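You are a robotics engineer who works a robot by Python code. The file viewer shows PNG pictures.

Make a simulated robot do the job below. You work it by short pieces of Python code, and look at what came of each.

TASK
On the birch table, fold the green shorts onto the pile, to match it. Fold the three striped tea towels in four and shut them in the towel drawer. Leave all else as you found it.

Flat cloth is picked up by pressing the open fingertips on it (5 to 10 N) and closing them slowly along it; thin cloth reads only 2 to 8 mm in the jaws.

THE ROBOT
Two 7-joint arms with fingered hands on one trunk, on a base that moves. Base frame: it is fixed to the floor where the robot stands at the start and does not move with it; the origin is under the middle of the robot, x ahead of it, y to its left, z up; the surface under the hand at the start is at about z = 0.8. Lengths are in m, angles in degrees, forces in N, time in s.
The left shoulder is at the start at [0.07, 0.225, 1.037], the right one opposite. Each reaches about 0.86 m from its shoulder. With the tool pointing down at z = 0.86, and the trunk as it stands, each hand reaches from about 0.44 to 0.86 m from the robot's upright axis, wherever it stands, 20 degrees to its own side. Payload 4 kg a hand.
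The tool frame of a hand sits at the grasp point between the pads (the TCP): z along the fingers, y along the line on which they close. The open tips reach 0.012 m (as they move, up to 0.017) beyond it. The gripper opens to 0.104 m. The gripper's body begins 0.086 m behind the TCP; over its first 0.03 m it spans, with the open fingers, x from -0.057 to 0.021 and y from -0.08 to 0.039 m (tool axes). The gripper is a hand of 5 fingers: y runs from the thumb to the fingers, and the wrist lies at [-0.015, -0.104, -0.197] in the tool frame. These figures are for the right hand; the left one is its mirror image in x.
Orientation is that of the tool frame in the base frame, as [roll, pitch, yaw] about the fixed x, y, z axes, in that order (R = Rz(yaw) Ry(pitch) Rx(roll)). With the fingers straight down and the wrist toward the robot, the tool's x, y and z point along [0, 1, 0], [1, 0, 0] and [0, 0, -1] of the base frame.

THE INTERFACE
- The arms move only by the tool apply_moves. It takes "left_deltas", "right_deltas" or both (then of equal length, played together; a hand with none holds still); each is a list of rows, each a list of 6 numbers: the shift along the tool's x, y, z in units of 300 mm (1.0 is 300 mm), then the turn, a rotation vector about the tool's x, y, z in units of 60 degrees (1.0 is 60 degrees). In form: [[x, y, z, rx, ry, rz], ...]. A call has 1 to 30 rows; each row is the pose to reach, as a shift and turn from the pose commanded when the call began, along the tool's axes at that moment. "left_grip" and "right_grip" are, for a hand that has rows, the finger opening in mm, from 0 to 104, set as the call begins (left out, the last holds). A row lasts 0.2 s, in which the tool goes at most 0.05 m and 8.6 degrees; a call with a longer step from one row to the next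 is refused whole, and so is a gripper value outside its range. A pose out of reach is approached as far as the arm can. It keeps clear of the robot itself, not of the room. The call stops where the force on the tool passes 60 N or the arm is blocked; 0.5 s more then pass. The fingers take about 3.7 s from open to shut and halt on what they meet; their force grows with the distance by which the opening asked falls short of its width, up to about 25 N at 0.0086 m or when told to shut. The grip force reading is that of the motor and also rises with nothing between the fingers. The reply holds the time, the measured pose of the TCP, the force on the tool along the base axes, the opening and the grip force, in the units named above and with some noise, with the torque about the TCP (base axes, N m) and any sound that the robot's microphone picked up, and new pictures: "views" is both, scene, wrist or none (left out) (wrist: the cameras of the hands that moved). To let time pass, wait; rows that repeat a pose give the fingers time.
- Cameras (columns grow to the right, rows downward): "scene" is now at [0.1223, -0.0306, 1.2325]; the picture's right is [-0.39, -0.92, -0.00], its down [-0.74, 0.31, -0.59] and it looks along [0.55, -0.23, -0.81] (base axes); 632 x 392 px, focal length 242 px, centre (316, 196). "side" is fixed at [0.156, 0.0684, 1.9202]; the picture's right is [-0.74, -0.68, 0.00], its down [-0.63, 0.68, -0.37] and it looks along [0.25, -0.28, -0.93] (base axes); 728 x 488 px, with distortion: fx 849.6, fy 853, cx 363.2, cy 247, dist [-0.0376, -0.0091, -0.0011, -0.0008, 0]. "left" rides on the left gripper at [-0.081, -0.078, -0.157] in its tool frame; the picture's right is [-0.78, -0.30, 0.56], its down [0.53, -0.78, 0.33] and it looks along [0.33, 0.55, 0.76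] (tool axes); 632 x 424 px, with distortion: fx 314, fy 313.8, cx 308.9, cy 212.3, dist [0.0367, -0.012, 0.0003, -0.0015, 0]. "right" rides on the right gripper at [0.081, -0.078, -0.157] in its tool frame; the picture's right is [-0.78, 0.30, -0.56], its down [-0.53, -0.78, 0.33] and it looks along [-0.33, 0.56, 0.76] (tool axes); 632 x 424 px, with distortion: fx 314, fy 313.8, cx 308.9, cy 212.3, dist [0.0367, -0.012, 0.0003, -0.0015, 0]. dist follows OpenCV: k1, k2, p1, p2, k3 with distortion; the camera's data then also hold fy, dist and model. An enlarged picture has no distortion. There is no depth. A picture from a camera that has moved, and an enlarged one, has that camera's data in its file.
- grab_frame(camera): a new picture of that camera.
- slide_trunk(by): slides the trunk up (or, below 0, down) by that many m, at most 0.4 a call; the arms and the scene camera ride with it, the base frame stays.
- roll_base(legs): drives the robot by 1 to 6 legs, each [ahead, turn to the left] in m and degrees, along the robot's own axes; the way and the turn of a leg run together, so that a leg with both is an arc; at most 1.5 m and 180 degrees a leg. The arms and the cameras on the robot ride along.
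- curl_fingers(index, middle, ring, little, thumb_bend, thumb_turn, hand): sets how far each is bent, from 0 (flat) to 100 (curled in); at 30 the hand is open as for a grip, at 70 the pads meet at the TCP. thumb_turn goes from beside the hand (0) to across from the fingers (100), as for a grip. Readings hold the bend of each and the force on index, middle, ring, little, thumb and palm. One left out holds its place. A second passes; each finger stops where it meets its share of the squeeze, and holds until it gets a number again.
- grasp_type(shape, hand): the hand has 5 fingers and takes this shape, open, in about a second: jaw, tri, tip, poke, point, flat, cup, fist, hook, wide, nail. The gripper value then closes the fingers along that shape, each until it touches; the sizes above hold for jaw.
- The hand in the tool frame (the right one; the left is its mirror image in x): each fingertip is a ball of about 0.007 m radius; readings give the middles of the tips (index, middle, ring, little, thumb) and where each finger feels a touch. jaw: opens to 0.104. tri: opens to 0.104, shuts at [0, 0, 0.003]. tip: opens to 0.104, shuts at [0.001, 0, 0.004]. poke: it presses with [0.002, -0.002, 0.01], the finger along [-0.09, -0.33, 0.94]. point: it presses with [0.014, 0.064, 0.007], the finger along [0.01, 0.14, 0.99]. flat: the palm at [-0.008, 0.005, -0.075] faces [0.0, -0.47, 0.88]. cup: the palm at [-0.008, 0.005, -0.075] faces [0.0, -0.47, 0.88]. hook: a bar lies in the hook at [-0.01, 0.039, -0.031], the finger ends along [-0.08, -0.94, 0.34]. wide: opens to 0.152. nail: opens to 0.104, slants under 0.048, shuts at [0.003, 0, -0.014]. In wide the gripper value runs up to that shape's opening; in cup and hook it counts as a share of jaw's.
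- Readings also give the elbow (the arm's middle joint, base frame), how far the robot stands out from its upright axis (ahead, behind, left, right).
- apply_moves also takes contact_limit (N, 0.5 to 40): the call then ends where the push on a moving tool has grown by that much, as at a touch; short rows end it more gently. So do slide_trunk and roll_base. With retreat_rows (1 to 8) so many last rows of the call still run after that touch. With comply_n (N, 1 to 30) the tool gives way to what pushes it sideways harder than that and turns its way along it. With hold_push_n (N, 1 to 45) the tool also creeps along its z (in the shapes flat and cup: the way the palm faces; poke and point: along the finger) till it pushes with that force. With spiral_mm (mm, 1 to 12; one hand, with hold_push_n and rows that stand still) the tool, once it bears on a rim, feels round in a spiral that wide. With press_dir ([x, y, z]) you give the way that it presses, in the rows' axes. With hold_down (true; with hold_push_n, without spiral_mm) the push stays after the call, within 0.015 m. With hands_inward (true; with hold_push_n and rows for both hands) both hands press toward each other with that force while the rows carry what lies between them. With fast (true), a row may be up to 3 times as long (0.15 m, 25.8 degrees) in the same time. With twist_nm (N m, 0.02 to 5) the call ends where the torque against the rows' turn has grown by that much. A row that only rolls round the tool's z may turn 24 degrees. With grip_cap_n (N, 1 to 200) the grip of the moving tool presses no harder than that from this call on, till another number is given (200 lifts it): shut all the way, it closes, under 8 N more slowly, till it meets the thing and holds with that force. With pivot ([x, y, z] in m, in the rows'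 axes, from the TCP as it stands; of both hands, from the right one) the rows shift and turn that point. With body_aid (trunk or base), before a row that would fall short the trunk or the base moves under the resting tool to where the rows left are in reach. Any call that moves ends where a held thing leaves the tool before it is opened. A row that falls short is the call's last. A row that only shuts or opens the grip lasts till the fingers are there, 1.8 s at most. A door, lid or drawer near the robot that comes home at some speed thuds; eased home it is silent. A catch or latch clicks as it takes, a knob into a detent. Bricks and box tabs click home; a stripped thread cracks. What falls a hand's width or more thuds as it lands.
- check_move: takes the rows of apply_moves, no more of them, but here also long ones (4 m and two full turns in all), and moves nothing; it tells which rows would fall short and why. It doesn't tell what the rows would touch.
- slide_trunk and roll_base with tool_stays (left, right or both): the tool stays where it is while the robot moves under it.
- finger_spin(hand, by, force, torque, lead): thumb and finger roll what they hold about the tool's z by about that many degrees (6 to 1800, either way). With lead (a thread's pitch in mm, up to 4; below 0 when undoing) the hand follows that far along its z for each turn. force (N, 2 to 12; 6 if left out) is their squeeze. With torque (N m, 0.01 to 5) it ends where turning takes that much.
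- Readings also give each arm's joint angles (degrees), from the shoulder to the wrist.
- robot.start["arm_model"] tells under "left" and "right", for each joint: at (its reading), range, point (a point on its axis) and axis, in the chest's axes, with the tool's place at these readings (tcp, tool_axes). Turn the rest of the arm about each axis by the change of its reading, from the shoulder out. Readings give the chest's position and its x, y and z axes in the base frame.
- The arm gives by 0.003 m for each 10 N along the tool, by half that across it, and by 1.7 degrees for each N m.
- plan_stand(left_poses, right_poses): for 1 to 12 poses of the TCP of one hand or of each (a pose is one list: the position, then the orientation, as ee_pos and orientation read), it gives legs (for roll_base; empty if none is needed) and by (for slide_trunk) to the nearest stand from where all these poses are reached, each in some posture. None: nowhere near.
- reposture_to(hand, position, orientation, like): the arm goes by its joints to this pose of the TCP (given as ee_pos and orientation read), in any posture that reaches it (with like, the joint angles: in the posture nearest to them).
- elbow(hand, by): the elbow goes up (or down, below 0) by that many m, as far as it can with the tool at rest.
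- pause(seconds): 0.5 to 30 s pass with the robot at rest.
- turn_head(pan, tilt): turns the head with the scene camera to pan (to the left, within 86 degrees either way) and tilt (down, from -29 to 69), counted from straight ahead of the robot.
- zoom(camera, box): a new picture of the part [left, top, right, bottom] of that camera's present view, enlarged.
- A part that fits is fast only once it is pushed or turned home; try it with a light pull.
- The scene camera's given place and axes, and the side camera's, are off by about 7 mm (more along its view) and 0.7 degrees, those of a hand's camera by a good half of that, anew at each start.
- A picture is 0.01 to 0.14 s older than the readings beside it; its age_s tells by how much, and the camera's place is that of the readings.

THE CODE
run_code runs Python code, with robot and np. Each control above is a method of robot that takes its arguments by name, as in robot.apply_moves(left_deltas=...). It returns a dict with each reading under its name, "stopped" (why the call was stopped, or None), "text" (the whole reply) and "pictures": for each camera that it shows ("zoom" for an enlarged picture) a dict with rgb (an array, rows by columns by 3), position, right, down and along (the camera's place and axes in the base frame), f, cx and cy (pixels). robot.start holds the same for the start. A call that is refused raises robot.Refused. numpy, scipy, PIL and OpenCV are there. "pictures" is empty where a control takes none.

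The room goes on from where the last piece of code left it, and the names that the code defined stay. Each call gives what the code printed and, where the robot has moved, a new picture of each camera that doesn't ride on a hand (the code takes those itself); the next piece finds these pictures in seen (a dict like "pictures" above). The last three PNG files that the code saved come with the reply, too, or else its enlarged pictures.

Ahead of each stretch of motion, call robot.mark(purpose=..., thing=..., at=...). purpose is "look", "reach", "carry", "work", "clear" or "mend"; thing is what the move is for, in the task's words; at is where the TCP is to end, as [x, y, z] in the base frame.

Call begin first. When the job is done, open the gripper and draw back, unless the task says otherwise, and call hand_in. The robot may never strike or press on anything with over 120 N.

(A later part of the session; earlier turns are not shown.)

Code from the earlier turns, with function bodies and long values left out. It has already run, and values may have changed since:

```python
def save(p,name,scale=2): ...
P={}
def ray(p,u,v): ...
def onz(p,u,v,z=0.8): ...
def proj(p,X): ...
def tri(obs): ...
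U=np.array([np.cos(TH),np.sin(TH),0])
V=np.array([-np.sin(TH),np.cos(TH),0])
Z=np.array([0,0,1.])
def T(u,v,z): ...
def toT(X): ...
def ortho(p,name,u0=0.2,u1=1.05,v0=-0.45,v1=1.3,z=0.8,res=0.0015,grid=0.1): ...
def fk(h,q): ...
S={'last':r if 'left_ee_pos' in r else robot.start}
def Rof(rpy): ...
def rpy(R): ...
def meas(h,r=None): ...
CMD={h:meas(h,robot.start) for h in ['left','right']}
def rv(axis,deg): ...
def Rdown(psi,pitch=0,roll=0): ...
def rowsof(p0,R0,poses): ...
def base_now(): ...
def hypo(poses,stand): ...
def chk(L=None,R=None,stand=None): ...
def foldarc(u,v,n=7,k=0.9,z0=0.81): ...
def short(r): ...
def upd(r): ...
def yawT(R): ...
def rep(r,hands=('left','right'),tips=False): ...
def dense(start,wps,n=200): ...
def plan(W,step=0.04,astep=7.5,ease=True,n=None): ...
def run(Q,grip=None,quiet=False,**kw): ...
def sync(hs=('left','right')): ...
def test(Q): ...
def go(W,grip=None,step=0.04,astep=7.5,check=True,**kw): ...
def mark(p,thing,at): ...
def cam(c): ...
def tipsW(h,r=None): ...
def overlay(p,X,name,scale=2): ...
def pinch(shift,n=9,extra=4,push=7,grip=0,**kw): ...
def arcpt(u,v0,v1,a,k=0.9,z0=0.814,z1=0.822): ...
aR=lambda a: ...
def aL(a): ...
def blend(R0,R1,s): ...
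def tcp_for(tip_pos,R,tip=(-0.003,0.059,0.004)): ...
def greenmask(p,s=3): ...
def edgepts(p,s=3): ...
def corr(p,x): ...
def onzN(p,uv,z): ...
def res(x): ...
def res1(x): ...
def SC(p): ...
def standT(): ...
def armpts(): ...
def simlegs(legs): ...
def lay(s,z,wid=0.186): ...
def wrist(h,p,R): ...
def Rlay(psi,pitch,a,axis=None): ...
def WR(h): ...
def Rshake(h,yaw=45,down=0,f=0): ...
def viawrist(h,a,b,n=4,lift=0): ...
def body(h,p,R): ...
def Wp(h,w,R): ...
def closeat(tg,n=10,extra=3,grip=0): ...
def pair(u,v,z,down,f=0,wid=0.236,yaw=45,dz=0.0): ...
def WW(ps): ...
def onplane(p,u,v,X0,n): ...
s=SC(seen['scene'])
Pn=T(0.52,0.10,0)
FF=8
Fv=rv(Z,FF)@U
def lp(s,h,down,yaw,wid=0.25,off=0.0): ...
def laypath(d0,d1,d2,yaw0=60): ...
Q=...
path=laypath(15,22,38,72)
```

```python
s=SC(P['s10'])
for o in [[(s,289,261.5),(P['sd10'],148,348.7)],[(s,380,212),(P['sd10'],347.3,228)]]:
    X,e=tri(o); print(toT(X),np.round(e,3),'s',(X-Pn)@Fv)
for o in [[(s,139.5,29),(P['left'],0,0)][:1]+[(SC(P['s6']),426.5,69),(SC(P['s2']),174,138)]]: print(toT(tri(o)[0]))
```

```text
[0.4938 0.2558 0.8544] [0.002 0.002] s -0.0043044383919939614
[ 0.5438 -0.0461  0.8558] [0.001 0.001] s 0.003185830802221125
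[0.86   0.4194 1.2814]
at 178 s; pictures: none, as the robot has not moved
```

```python
path=[lp(0.0,0.432,20,72),lp(0.038,0.395,25,72),lp(0.13,0.305,38,70),lp(0.235,0.205,50,62),lp(0.245,0.175,55,58),lp(0.19,0.16,60,55),lp(0.11,0.115,67,50,0.248)]
mark('work','the red striped tea towel',lp(0.022,0.028,76,42)[0][0])
r=go(WW(path),step=0.022,astep=5)
ortho(cam('side'),'a.png',u0=0.35,u1=0.9,v0=-0.2,v1=0.45,z=0.803,res=0.0007,grid=0.05)
save(cam('scene'),'b.png')
```

```text
t 183.4 stopped: None
  left T [0.611  0.2378 0.9156] err mm [-0.7 -0.3 -0.4] ang 0.3 F [1.7 1.5 0.6] gap 0.0 gf 24.7 [0.1, 0.0, 0.0, 0.0, 0.0, 0.0] q [37.7, 15.6, -47.6, 107.2, 22.0, -99.8, 161.9] elb [0.41 0.57 0.97]
  right T [ 0.6454 -0.0073  0.9161] err mm [-0.8  0.2  0.1] ang 0.2 F [0.4 0.6 1.7] gap 0.0 gf 24.8 [0.1, 0.0, 0.0, 0.0, 0.1, 0.0] q [50.5, 34.6, -37.9, 72.2, 65.6, -80.4, 83.9] elb [ 0.26 -0.11  1.05]
  * left joints allow a turn about the tool's z of : [260.0, -40.0]
  * right joints allow a turn about the tool's z of : [60.0, -110.0]
at 184 s; pictures: scene, side, a.png, b.png
```

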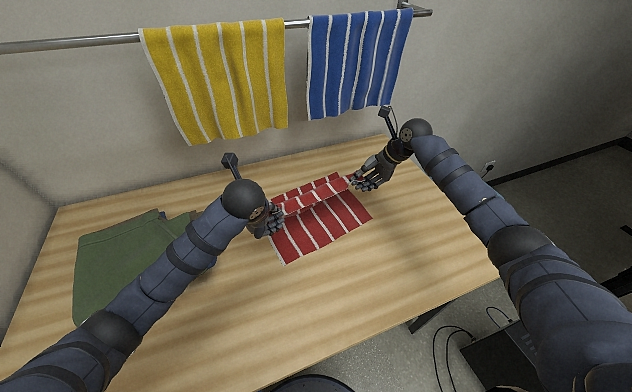

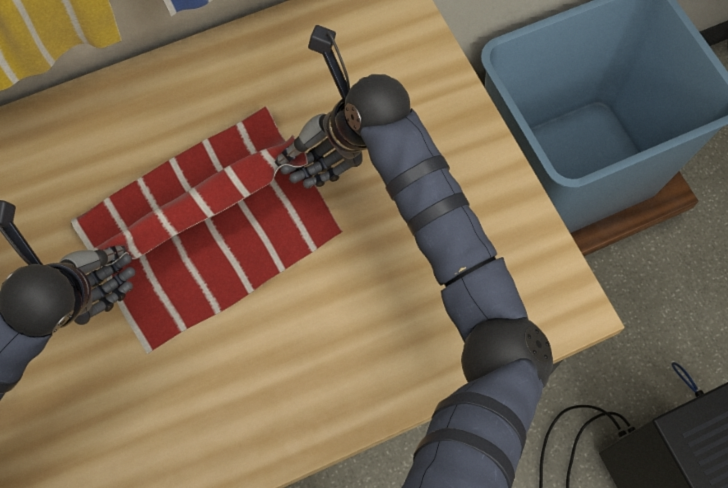

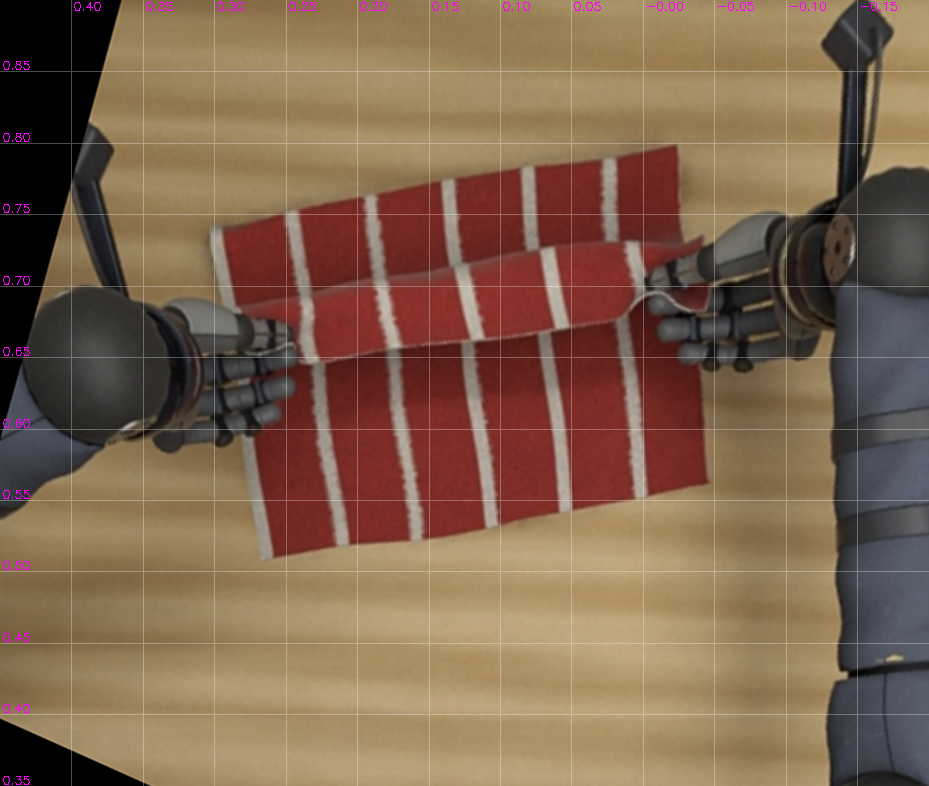

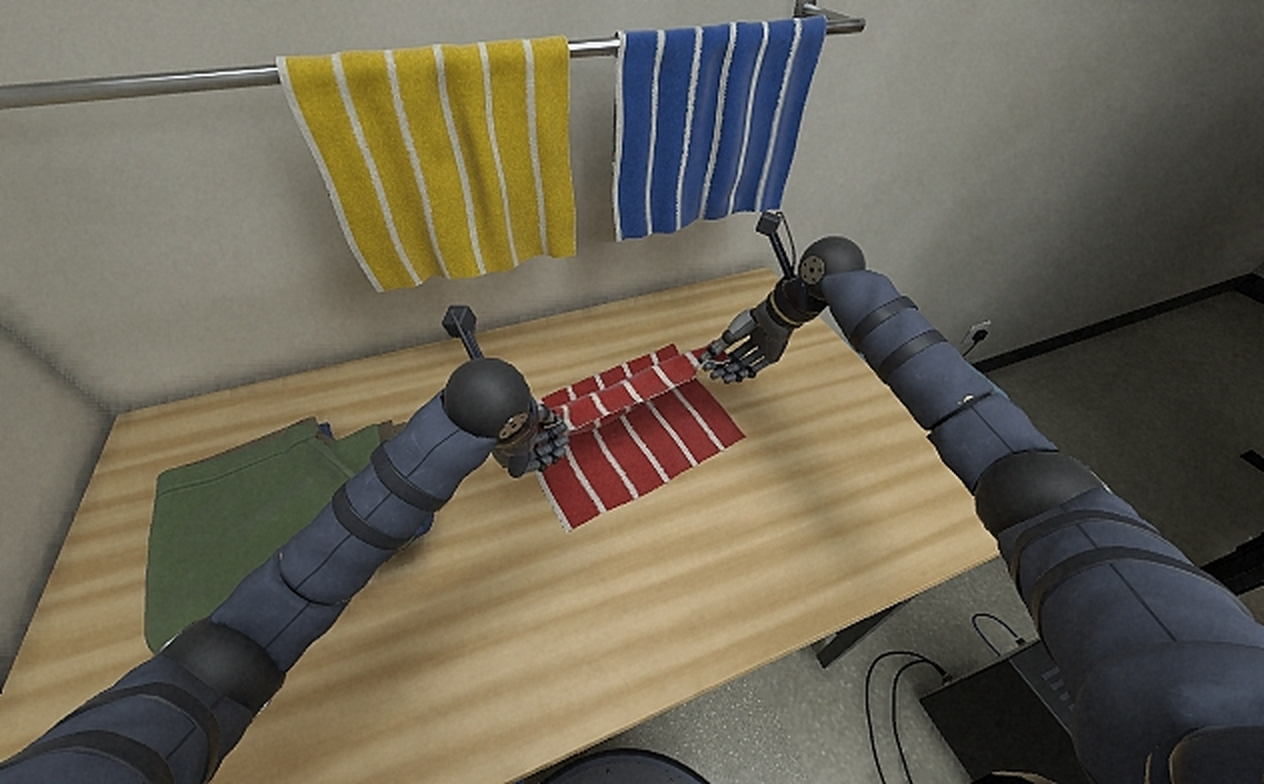

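```python
Pn=T(0.535,0.1095,0); FF=9.8; Fv=rv(Z,FF)@U
path=[lp(0.05,0.068,73,46,0.247),lp(0.028,0.030,77,42,0.246)]
r=go(WW(path),step=0.016,astep=4)
ortho(cam('side'),'a.png',u0=0.35,u1=0.9,v0=-0.2,v1=0.45,z=0.806,res=0.0007,grid=0.05)
for c in ['left','right']: P[c]=cam(c); save(P[c],c+'.png')
```

```text
t 185.8 stopped: None
  left T [0.5415 0.2361 0.8302] err mm [-0.2  0.6 -0.8] ang 0.2 F [ 1.7  1.7 -0.7] gap 0.0 gf 25.2 [0.0, 0.0, 0.0, 0.0, 0.1, 0.0] q [28.1, 9.6, -49.3, 103.6, 17.3, -105.7, 165.5] elb [0.36 0.55 0.93]
  right T [ 0.5831 -0.007   0.8309] err mm [-0.5 -0.  -0.1] ang 0.0 F [0.2 1.2 0.4] gap 0.0 gf 24.7 [0.1, 0.0, 0.1, 0.1, 0.1, 0.1] q [43.0, 38.3, -44.4, 80.2, 58.1, -80.9, 91.2] elb [ 0.22 -0.12  1.03]
  * left joints allow a turn about the tool's z of : [260.0, -30.0]
  * right joints allow a turn about the tool's z of : [70.0, -130.0]
at 186 s; pictures: scene, side, a.png, left.png, right.png
```

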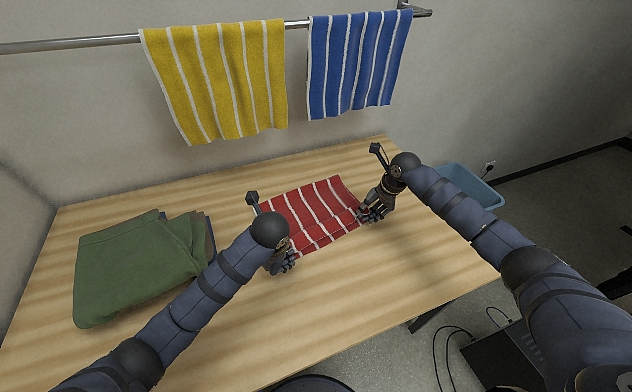

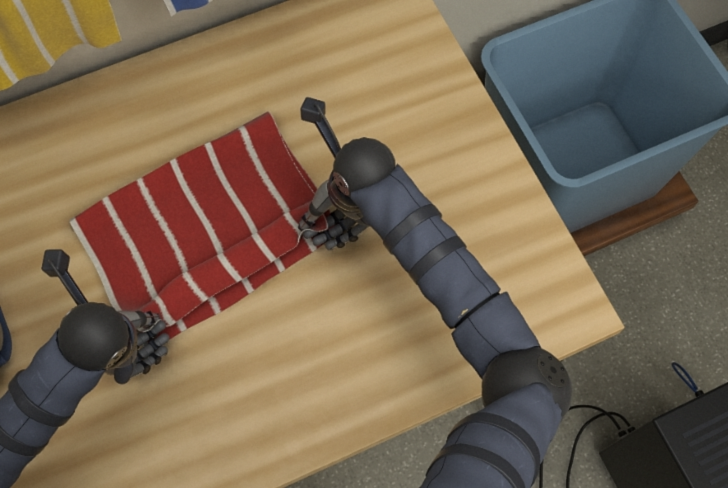

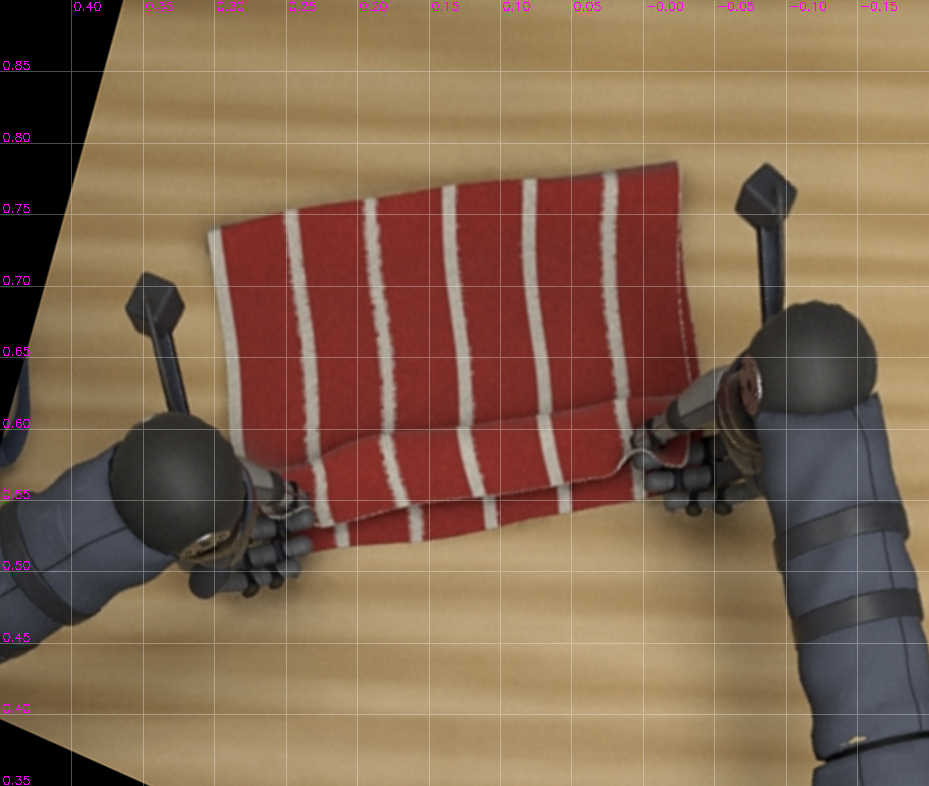

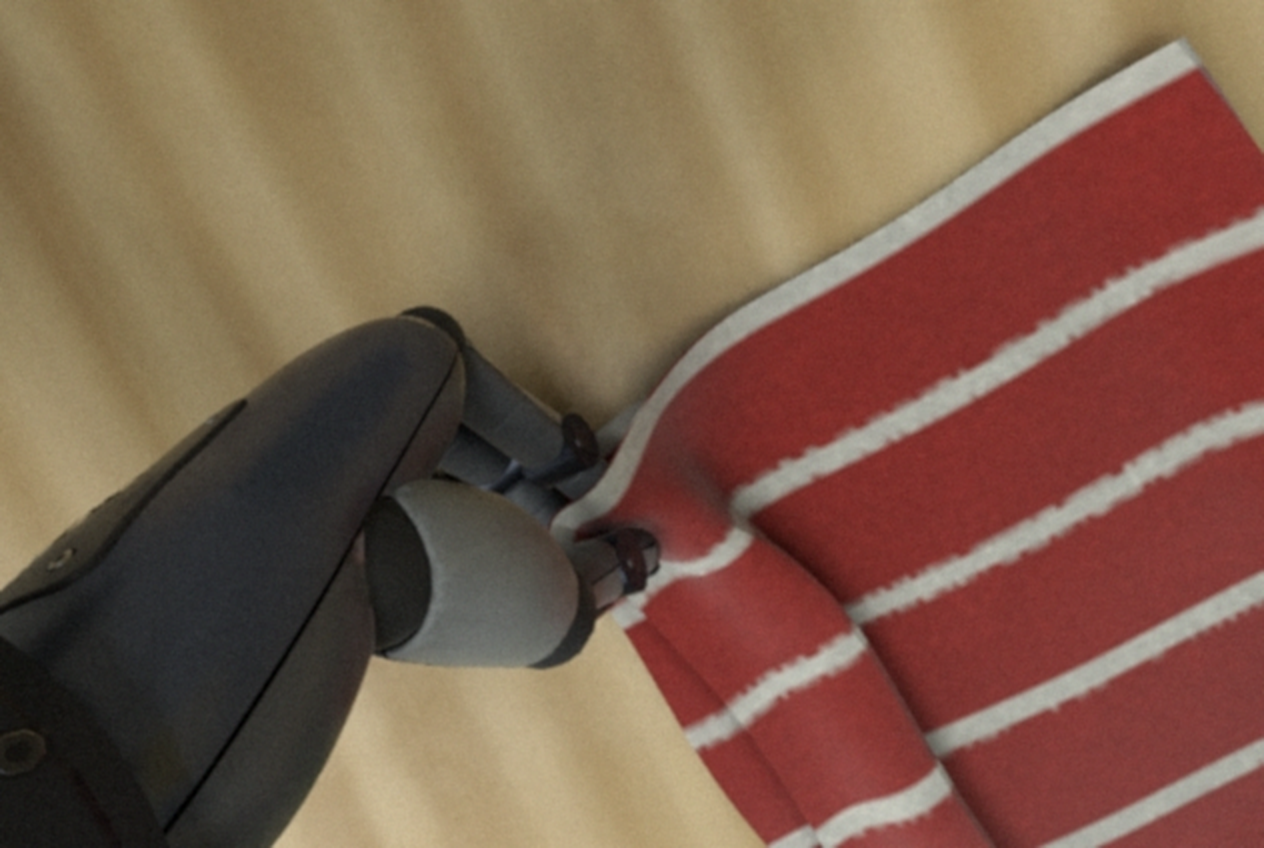

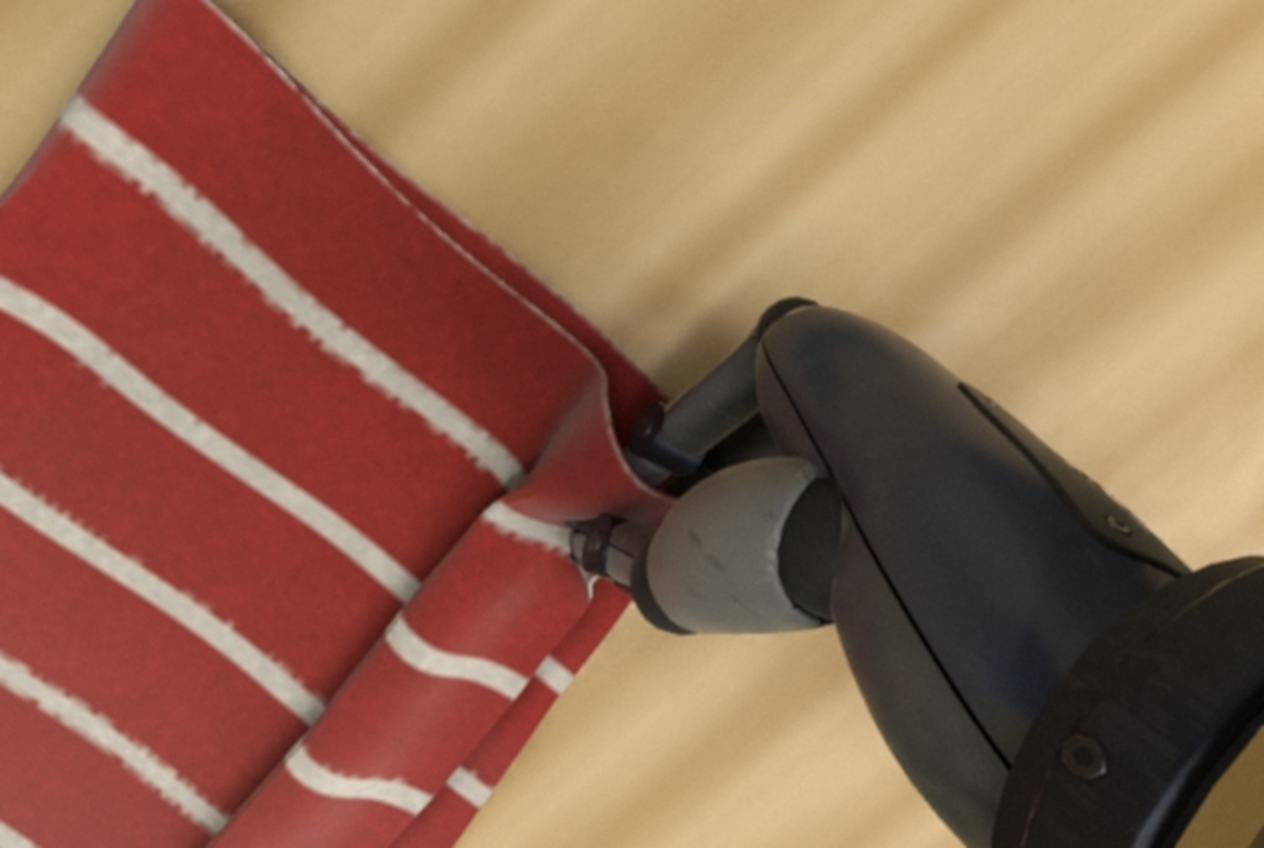

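```python
r=go(WW([lp(0.009,0.027,80,42,0.247)]),step=0.008,astep=3,quiet=True)
P['left']=cam('left'); save(P['left'],'left.png')
def release_hem(s,h=0.027):
    a=lp(s,h+0.006,80,42,0.247)
    Q={k:[(CMD[k][0]+(a[i][0]-CMD[k][0])*(j+1)/4,CMD[k][1]) for j in range(4)] for i,k in enumerate(['left','right'])}
    run(Q,{'left':24,'right':24},quiet=True)
    return go(WW([lp(s,h+0.008,80,42,0.30),lp(s,h+0.022,79,42,0.36),lp(s,h+0.07,76,42,0.41)]),step=0.016)
mark('clear','the red striped tea towel',lp(0.009,0.1,76,42,0.41)[0][0])
r=release_hem(0.009)
P['sd11']=cam('side'); ortho(P['sd11'],'a.png',u0=0.35,u1=0.9,v0=-0.2,v1=0.45,z=0.806,res=0.0007,grid=0.05)
P['right']=cam('right'); save(P['right'],'right.png')
```

```text
NOT RUN {'left ': 'row 9 (row 9: joint 6, 7 at its end (1 is at the shoulder); short by 0.007 m and 0.0 degrees; another posture of the arm reaches the last pose; with body_aid the robot looks for a place from which the rows are in reach)'}
at 189 s; pictures: scene, side, left.png, a.png, right.png
```

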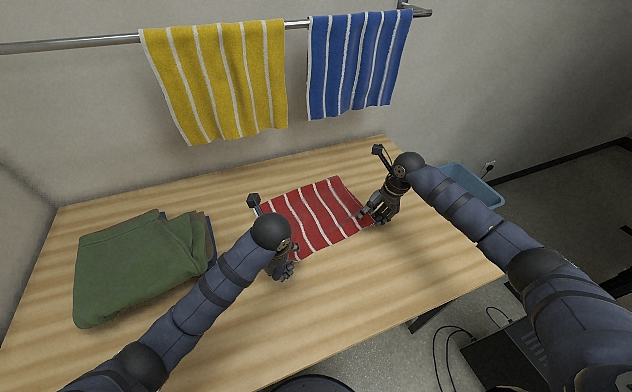

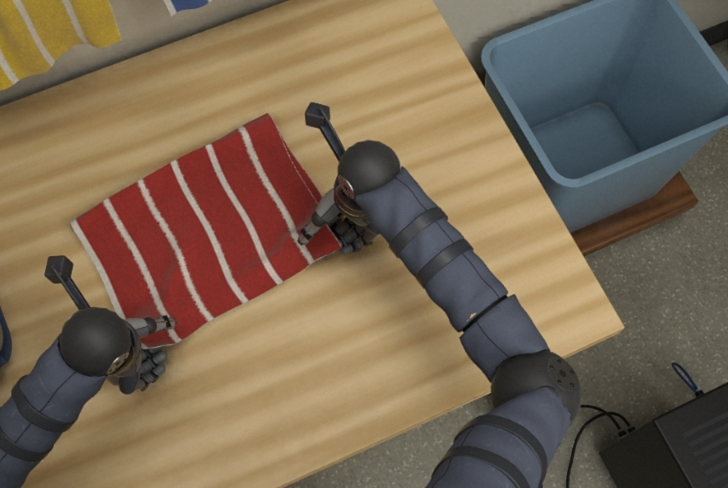

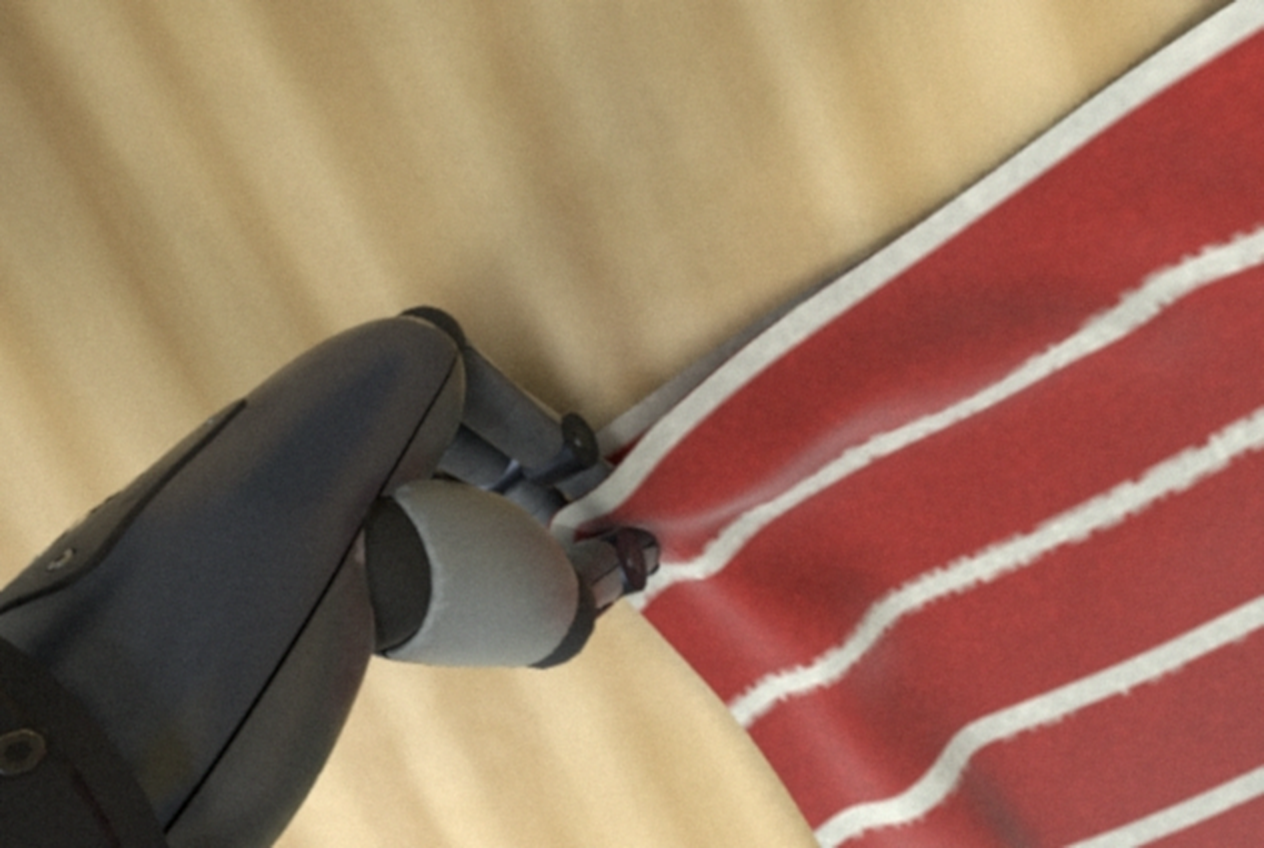

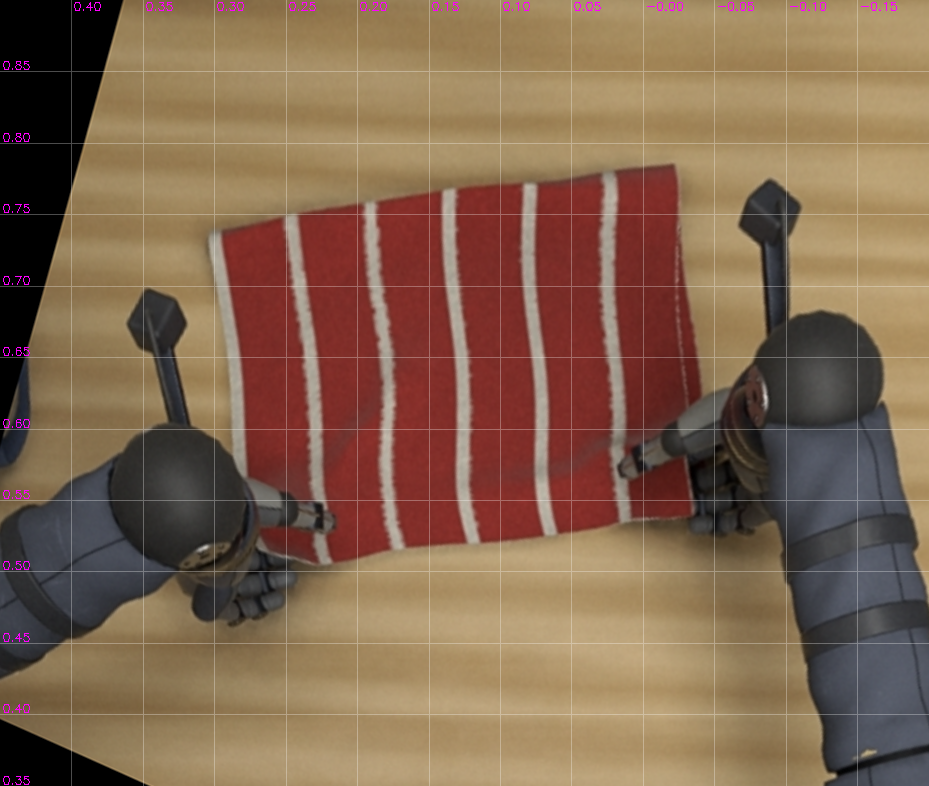

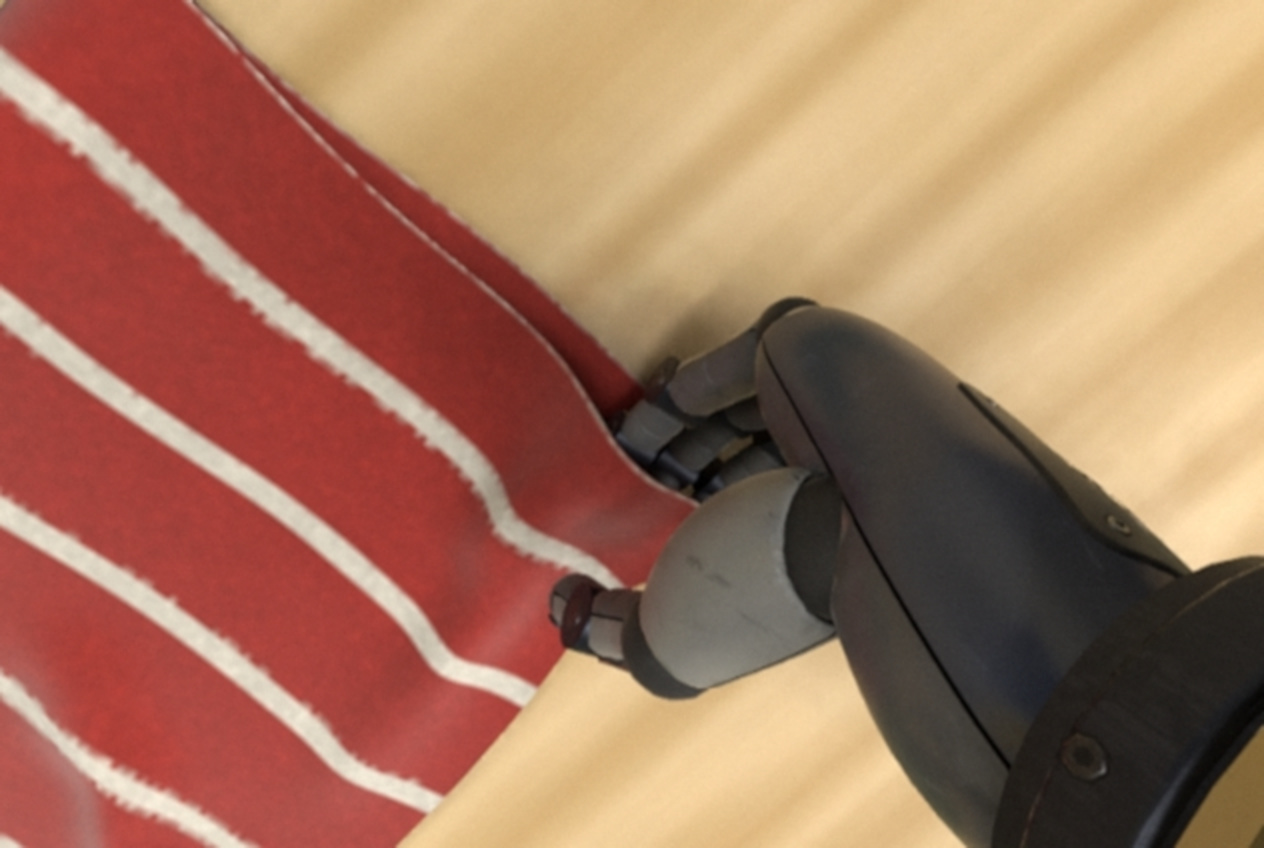

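```python
def RB(x,y,z,st=None):
    u,v,ph=st or standT(); c,s=np.cos(np.radians(ph)),np.sin(np.radians(ph)); return T(u+c*x-s*y,v+s*x+c*y,z)
ph=standT()[2]
out=[lp(0.009,0.035,80,46,0.30),lp(0.009,0.05,78,52,0.355),lp(0.005,0.095,74,58,0.40)]
cl=(RB(0.37,0.17,0.96),Rdown(ph-5,5)); cr=(RB(0.37,-0.2,0.96),Rdown(ph+10,3))
W=WW(out); W['left']+=viawrist('left',W['left'][-1],cl,3,0.02); W['right']+=viawrist('right',W['right'][-1],cr,3,0.02)
Q=plan(W,step=0.03,astep=7.5); t_=test(Q); print(len(Q['left']),t_)
for h in W: print([body(h,*w)['tcp'] for w in W[h]])
if not t_:
    mark('clear','the red striped tea towel',cl[0])
    r=run(Q)
    for legs in ([[0,95],[-0.3,0]],[[0,80],[-0.3,25]]): print(legs,simlegs(legs))
P['sd11']=cam('side'); ortho(P['sd11'],'a.png',u0=0.35,u1=0.9,v0=-0.2,v1=0.45,z=0.806,res=0.0007,grid=0.05)
s0,s1,s3,s4,s5,s6=[SC(P[k]) for k in ['s0','s1','s3','s4','s5','s6']]
for k,o in {'barR':[(s0,50,306),(s1,235,305),(s3,391,254),(s4,116,266),(s5,55,313)],'barL':[(s1,217,275),(s3,385,221),(s4,71,251)],'frontRB':[(s0,145,293),(s1,280,345),(s3,418,316),(s4,187,274)]}.items():
    X,e=tri(o); print(k,toT(X),np.round(e,3))
```

```text
22 {'left ': 'row 14, 15, 16, 17, 18, 19, 20, 21, 22 (row 14: joint 4 at its end (1 is at the shoulder); short by 0.006 m and 4.0 degrees; the last pose is in reach with the trunk moved by 0.1 m; with body_aid the robot looks for a place from which the rows are in reach)', 'right': 'row 20, 21, 22 (row 20: joint 4 at its end (1 is at the shoulder); short by 0.014 m and 5.0 degrees; the last pose is in reach with the trunk moved by 0.1 m; with body_aid the robot looks for a place from which the rows are in reach)'}
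[array([0.52, 0.26, 0.84]), array([0.51, 0.29, 0.85]), array([0.51, 0.31, 0.9 ]), array([0.48, 0.35, 0.93]), array([0.47, 0.39, 0.95]), array([0.47, 0.42, 0.96])]
[array([ 0.57, -0.04,  0.84]), array([ 0.57, -0.06,  0.85]), array([ 0.57, -0.09,  0.9 ]), array([ 0.49, -0.04,  0.92]), array([0.43, 0.01, 0.94]), array([0.38, 0.07, 0.96])]
barR [0.2319 0.5238 0.7273] [0.003 0.003 0.005 0.003 0.005]
barL [0.2374 0.6601 0.7141] [0.002 0.003 0.002]
frontRB [0.2666 0.3756 0.6997] [0.001 0.002 0.001 0.001]
at 189 s; pictures: scene, side, a.png
```

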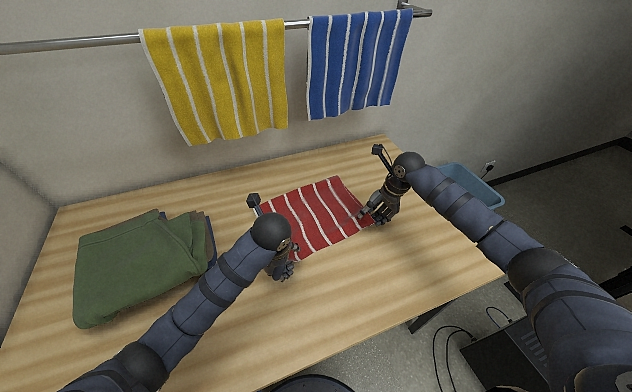

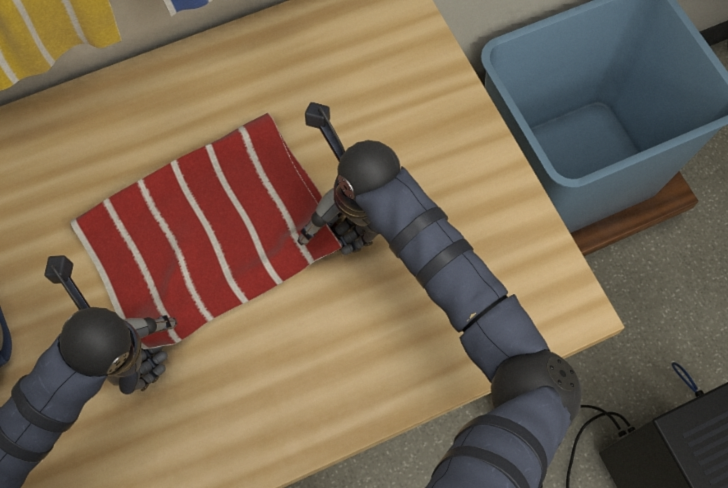

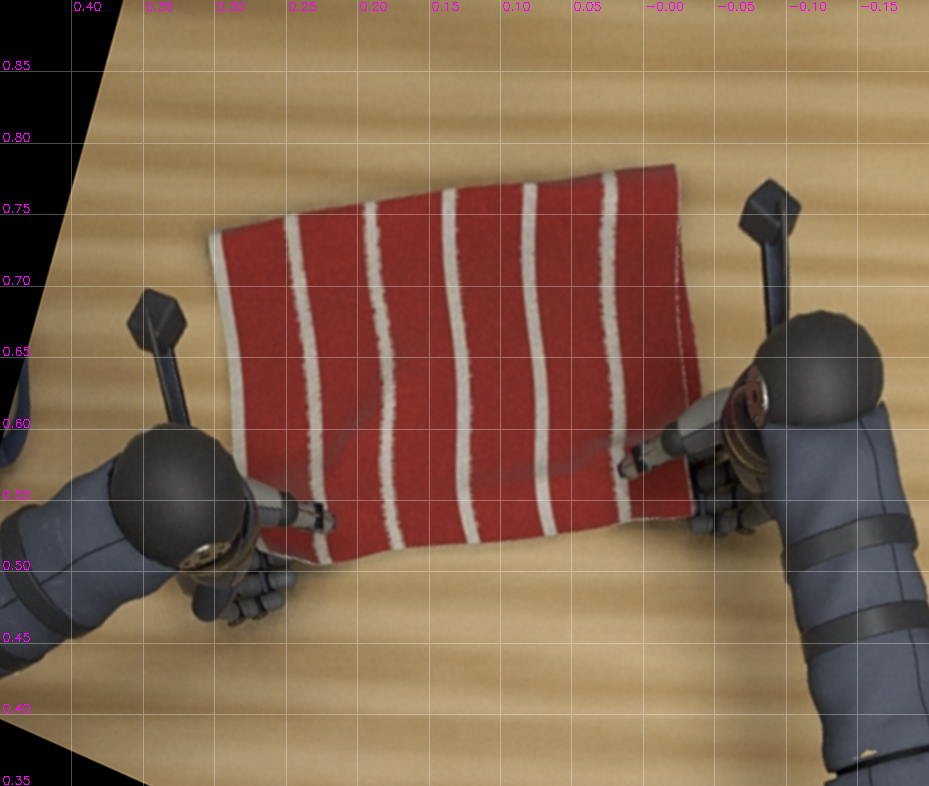

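```python
rep(S['last'])
for c in ['side','scene','left','right']:
    P[c]=cam(c)
save(P['side'],'side.png',1.5); save(P['scene'],'scene.png',1.5)
```

```text
t 188.6 stopped: None
  left T [0.5222 0.2329 0.8337] err mm [-0.6  0.1 -0.3] ang 0.3 F [ 0.6 -0.7 -2.5] gap 0.0237 gf 0.0 [0.2, 0.1, 0.0, 0.0, 0.1, 0.0] q [26.8, 8.5, -48.4, 105.4, 18.7, -108.4, 166.2] elb [0.36 0.55 0.93]
  right T [ 0.5639 -0.0105  0.8343] err mm [-1.   0.2  0.3] ang 0.1 F [-0.2  1.2  0.6] gap 0.0234 gf 0.0 [0.0, 0.0, 0.1, 0.0, 0.0, 0.1] q [42.5, 40.0, -44.3, 82.8, 59.0, -84.4, 92.4] elb [ 0.22 -0.12  1.03]
  * left joints allow a turn about the tool's z of : [260.0, -20.0]
  * right joints allow a turn about the tool's z of : [80.0, -140.0]
at 189 s; pictures: side.png, scene.png
```

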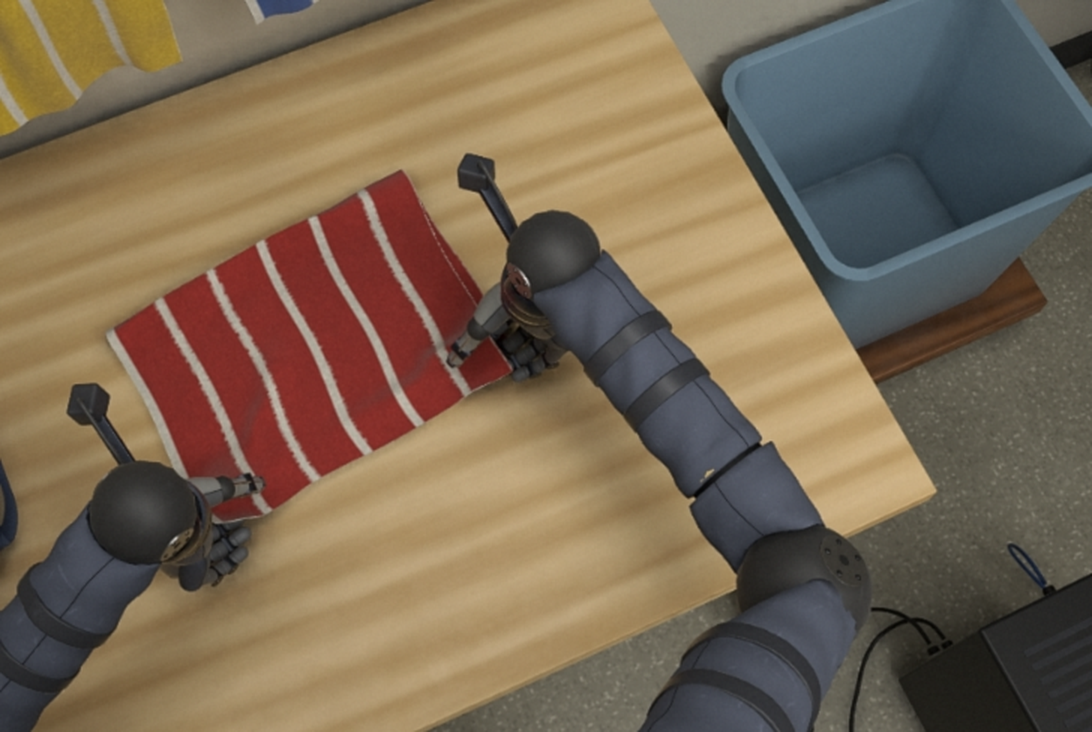

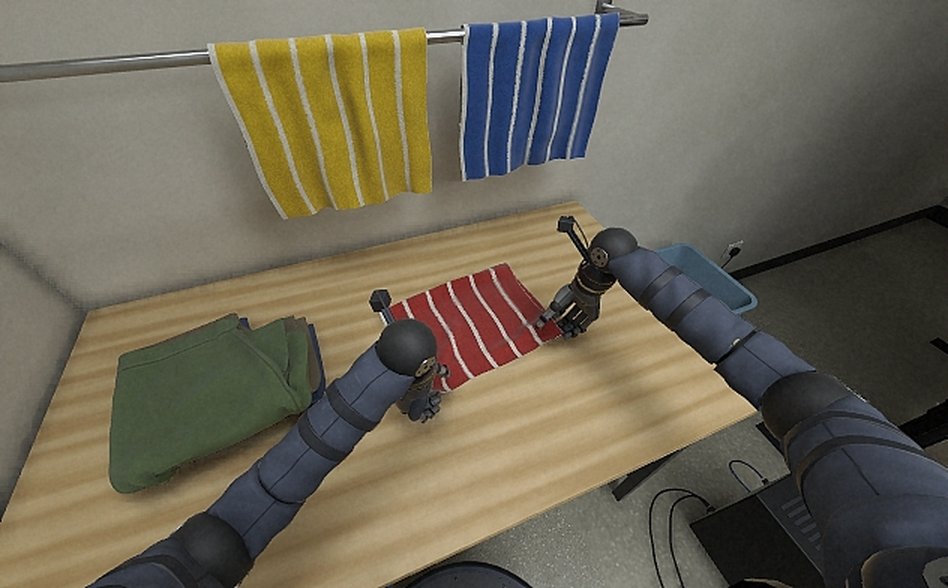

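```python
for k,v in S['last'].items():
    if k not in ('pictures','text'): print(k,':',v)
out=[lp(0.009,0.035,80,46,0.30),lp(0.009,0.05,78,52,0.355),lp(0.005,0.095,74,58,0.40)]
print([toT(o[0][0]).round(3) for o in out],[toT(o[1][0]).round(3) for o in out])
```

```text
stopped : None
clock : 188.6
left_ee_pos : [0.5717, 0.0113, 0.8337]
left_orientation : [-137.9, 9.9, 166.7]
left_wrist_force : [0.3, -0.9, -2.5]
left_moment : [0.1, -0.03, -0.33]
left_finger_gap : 0.0237
left_grasp_force : 0.0
left_shape : jaw
left_bend : [60.0, 60.0, 61.0, 61.0, 61.0, 100.0]
left_finger forces : [0.2, 0.1, 0.0, 0.0, 0.1, 0.0]
left_fingertips : [[-0.0065, 0.0186, 0.0041], [0.0115, 0.0199, 0.0033], [0.0267, 0.0198, 0.0011], [0.0426, 0.0213, -0.0123], [0.0005, -0.0211, 0.003]]
left_joint angles : [26.8, 8.5, -48.4, 105.4, 18.7, -108.4, 166.2]
left_elbow : [0.542, 0.364, 0.928]
right_ee_pos : [0.5154, -0.2291, 0.8343]
right_orientation : [-137.9, -10.0, -13.2]
right_wrist_force : [0.3, 1.2, 0.6]
right_moment : [-0.21, 0.1, -0.13]
right_finger_gap : 0.0234
right_grasp_force : 0.0
right_shape : jaw
right_bend : [60.0, 61.0, 60.0, 61.0, 61.0, 100.0]
right_finger forces : [0.0, 0.0, 0.1, 0.0, 0.0, 0.1]
right_fingertips : [[0.0054, 0.0189, 0.0042], [-0.0106, 0.0186, 0.0034], [-0.0281, 0.0201, -0.0001], [-0.0425, 0.0226, -0.0132], [0.0001, -0.0198, 0.0036]]
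right_joint angles : [42.5, 40.0, -44.3, 82.8, 59.0, -84.4, 92.4]
right_elbow : [0.15, -0.199, 1.031]
left joints allow a turn about the tool's z of : [260.0, -20.0]
right joints allow a turn about the tool's z of : [80.0, -140.0]
trunk travel left (down, up) : [-0.71, 0.23]
robot x, y, heading : [0.1989, 0.2959, -37.1]
stands out : [0.62, 0.27, 0.33, 0.51]
chest position : [0.2019, 0.2966, 1.2147]
chest axes : [[0.7975, -0.6033, -0.0001], [0.6033, 0.7975, 0.0001], [0.0, -0.0001, 1.0]]
head pan, tilt : [-8.1, 48.1]
[array([0.518, 0.259, 0.836]), array([0.514, 0.286, 0.851]), array([0.506, 0.307, 0.896])] [array([ 0.569, -0.037,  0.836]), array([ 0.574, -0.064,  0.851]), array([ 0.574, -0.087,  0.896])]
at 189 s; pictures: none, as the robot has not moved
```

```python
u,v,ph=standT(); print(u,v,ph)
for x,y,z,pit in [(0.43,0.13,0.92,-10),(0.42,0.15,0.92,-15),(0.44,0.12,0.93,-5),(0.44,0.12,0.92,0)]:
    L=[o[0] for o in out]+[(RB(0.47,0.03,0.93),Rdown(ph+45,-15)),(RB(x,y,z),Rdown(ph,pit))]
    Rr=[o[1] for o in out]+[(RB(0.53,-0.27,0.93),Rdown(ph-30,-10)),(RB(x+0.02,-y-0.05,z),Rdown(ph,pit))]
    print((x,y,z,pit),test(plan({'left':L,'right':Rr})))
print([np.round(np.array([[np.cos(np.radians(ph)),np.sin(np.radians(ph))],[-np.sin(np.radians(ph)),np.cos(np.radians(ph))]])@(toT(out[-1][i][0])[:2]-[u,v]),3) for i in (0,1)])
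H=T(0.234,0.59,0.72)
for st in [(0.01,0.06,90,0),(0.01,0.06,90,-0.1),(0.02,0.06,70,0),(0.02,0.06,70,-0.1),(0.02,0.06,60,-0.1)]:
    for nm,Rh in [('fingers behind',Rdown(0,33)),('thumb behind',Rdown(180,-40))]:
        mid=(RB(0.47,0.1,0.9,st[:3]),Rdown(st[2],0))
        ps=[mid,(H-0.08*Rh[:,2],Rh),(H,Rh),(H-0.15*U,Rh),(H-0.3*U,Rh)]
        print(st,nm,short(chk(L=ps,stand=st)))
```

```text
0.06808200032053494 0.3499755151897839 -14.2
(0.43, 0.13, 0.92, -10) {}
(0.42, 0.15, 0.92, -15) {}
(0.44, 0.12, 0.93, -5) {}
(0.44, 0.12, 0.92, 0) {}
[array([0.435, 0.066]), array([ 0.598, -0.299])]
(0.01, 0.06, 90, 0) fingers behind {'left ': 'row 2, 3, 4, 5 (row 2: joint 6, 7 at its end (1 is at the shoulder); short by 0.165 m and 147.0 degrees; another posture of the arm reaches the last p'}
(0.01, 0.06, 90, 0) thumb behind {'left ': "row 3, 4 (row 3: the arm would meet the robot's body; short by 0.065 m and 0.0 degrees; another posture of the arm reaches the last pose; with body_ai"}
(0.01, 0.06, 90, -0.1) fingers behind {'left ': 'row 2, 3, 4, 5 (row 2: joint 5, 7 at its end (1 is at the shoulder); short by 0.143 m and 127.0 degrees; another posture of the arm reaches the last p'}
(0.01, 0.06, 90, -0.1) thumb behind {'left ': "row 3 (row 3: the arm would meet the robot's body; short by 0.02 m and 0.0 degrees; another posture of the arm reaches the last pose; with body_aid th"}
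(0.02, 0.06, 70, 0) fingers behind {}
(0.02, 0.06, 70, 0) thumb behind {}
(0.02, 0.06, 70, -0.1) fingers behind {}
(0.02, 0.06, 70, -0.1) thumb behind {}
(0.02, 0.06, 60, -0.1) fingers behind {}
(0.02, 0.06, 60, -0.1) thumb behind {}
at 189 s; pictures: scene, side
```

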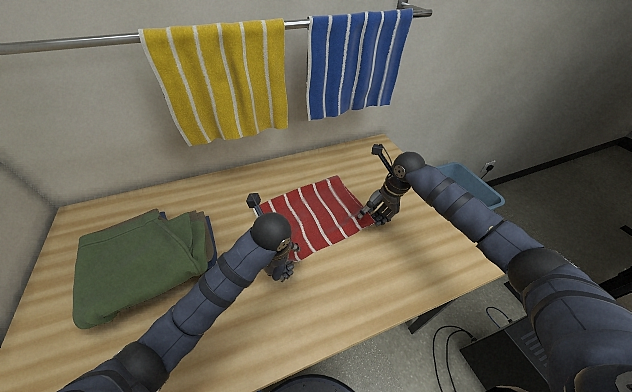

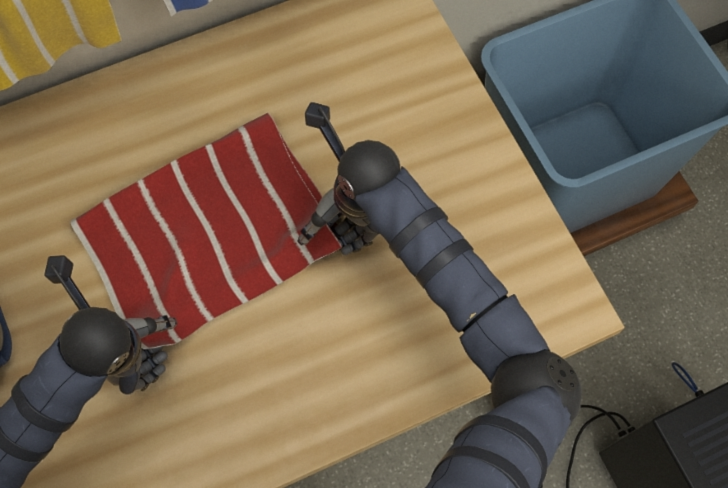

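```python
L=[o[0] for o in out]+[(RB(0.45,0.09,0.925),Rdown(ph+40,-15)),(RB(0.43,0.13,0.925),Rdown(ph-5,-6))]
Rr=[o[1] for o in out]+[(RB(0.53,-0.27,0.925),Rdown(ph-30,-10)),(RB(0.46,-0.17,0.925),Rdown(ph,-2))]
Q1=plan({'left':L[:2],'right':Rr[:2]},step=0.016,ease=False)
keep=dict(CMD); CMD['left']=L[1]; CMD['right']=Rr[1]
Q2=plan({'left':L[2:],'right':Rr[2:]},step=0.035)
CMD.update(keep)
Q={h:Q1[h]+Q2[h] for h in Q1}
s=test(Q); print(s,len(Q['left']))
if not s:
    mark('clear','red striped tea towel',L[-1][0])
    r=run(Q)
    for legs in ([[0,80],[-0.3,10]],[[0,85],[-0.3,0]],[[0,90],[-0.3,-5]],[[0,75],[-0.3,15]]): print(legs,simlegs(legs))
```

```text
{} 24
t 193.8 stopped: None
  left T [0.517  0.371  0.9243] err mm [ 0.1  0.5 -0.7] ang 0.1 F [-0.2 -0.4  0.4] gap 0.0234 gf 0.1 [0.1, 0.0, 0.0, 0.1, 0.0, 0.0] q [71.8, 47.9, -88.5, 131.9, 42.4, -83.5, 80.8] elb [0.47 0.72 1.14]
  right T [0.4714 0.0735 0.9256] err mm [-0.9  1.2  0.6] ang 0.2 F [ 0.4 -0.8 -0.5] gap 0.023 gf 0.1 [0.1, 0.0, 0.0, 0.0, 0.0, 0.0] q [46.8, 50.3, -60.1, 130.5, 33.6, -89.1, 66.9] elb [ 0.19 -0.16  1.07]
  * left joints allow a turn about the tool's z of : [240.0, -90.0]
  * right joints allow a turn about the tool's z of : [90.0, -240.0]
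[[0, 80], [-0.3, 10]] {'end': array([-0.03 ,  0.067, 75.8  ]), 'maxv': np.float64(0.961), 'maxu': np.float64(0.657), 'base_maxu': np.float64(0.068), 'base_minv': np.float64(0.067)}
[[0, 85], [-0.3, 0]] {'end': array([-0.031,  0.067, 70.8  ]), 'maxv': np.float64(0.961), 'maxu': np.float64(0.657), 'base_maxu': np.float64(0.068), 'base_minv': np.float64(0.067)}
[[0, 90], [-0.3, -5]] {'end': array([-0.018,  0.063, 70.8  ]), 'maxv': np.float64(0.961), 'maxu': np.float64(0.657), 'base_maxu': np.float64(0.068), 'base_minv': np.float64(0.063)}
[[0, 75], [-0.3, 15]] {'end': array([-0.043,  0.072, 75.8  ]), 'maxv': np.float64(0.961), 'maxu': np.float64(0.657), 'base_maxu': np.float64(0.068), 'base_minv': np.float64(0.072)}
at 194 s; pictures: scene, side
```

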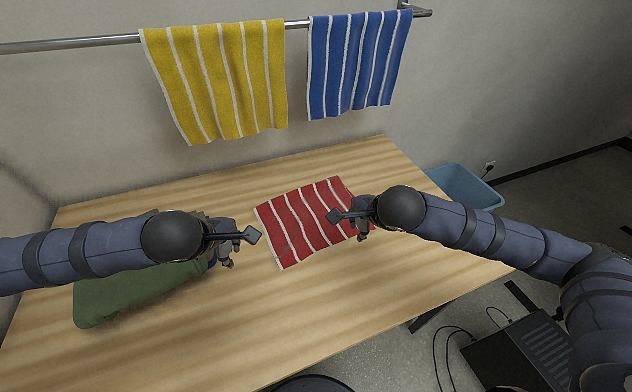

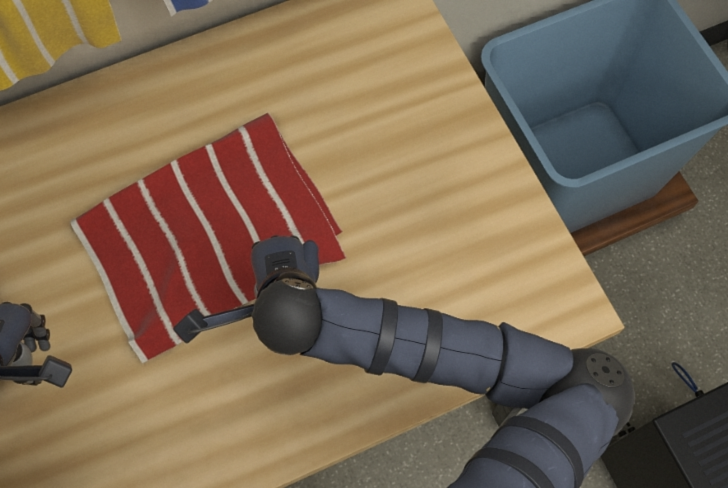

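```python
P['side']=cam('side')
z=robot.zoom(camera='side',box=[40,90,400,390])['pictures']['zoom']; P['z']=z
ortho(z,'o.png',0.42,0.86,-0.12,0.38,z=0.805,res=0.0005,grid=0.05)
P['left']=cam('left'); P['right']=cam('right'); save(P['right'],'right.png',1.5); save(P['left'],'left.png',1.5)
```

```text
at 194 s; pictures: o.png, right.png, left.png
```

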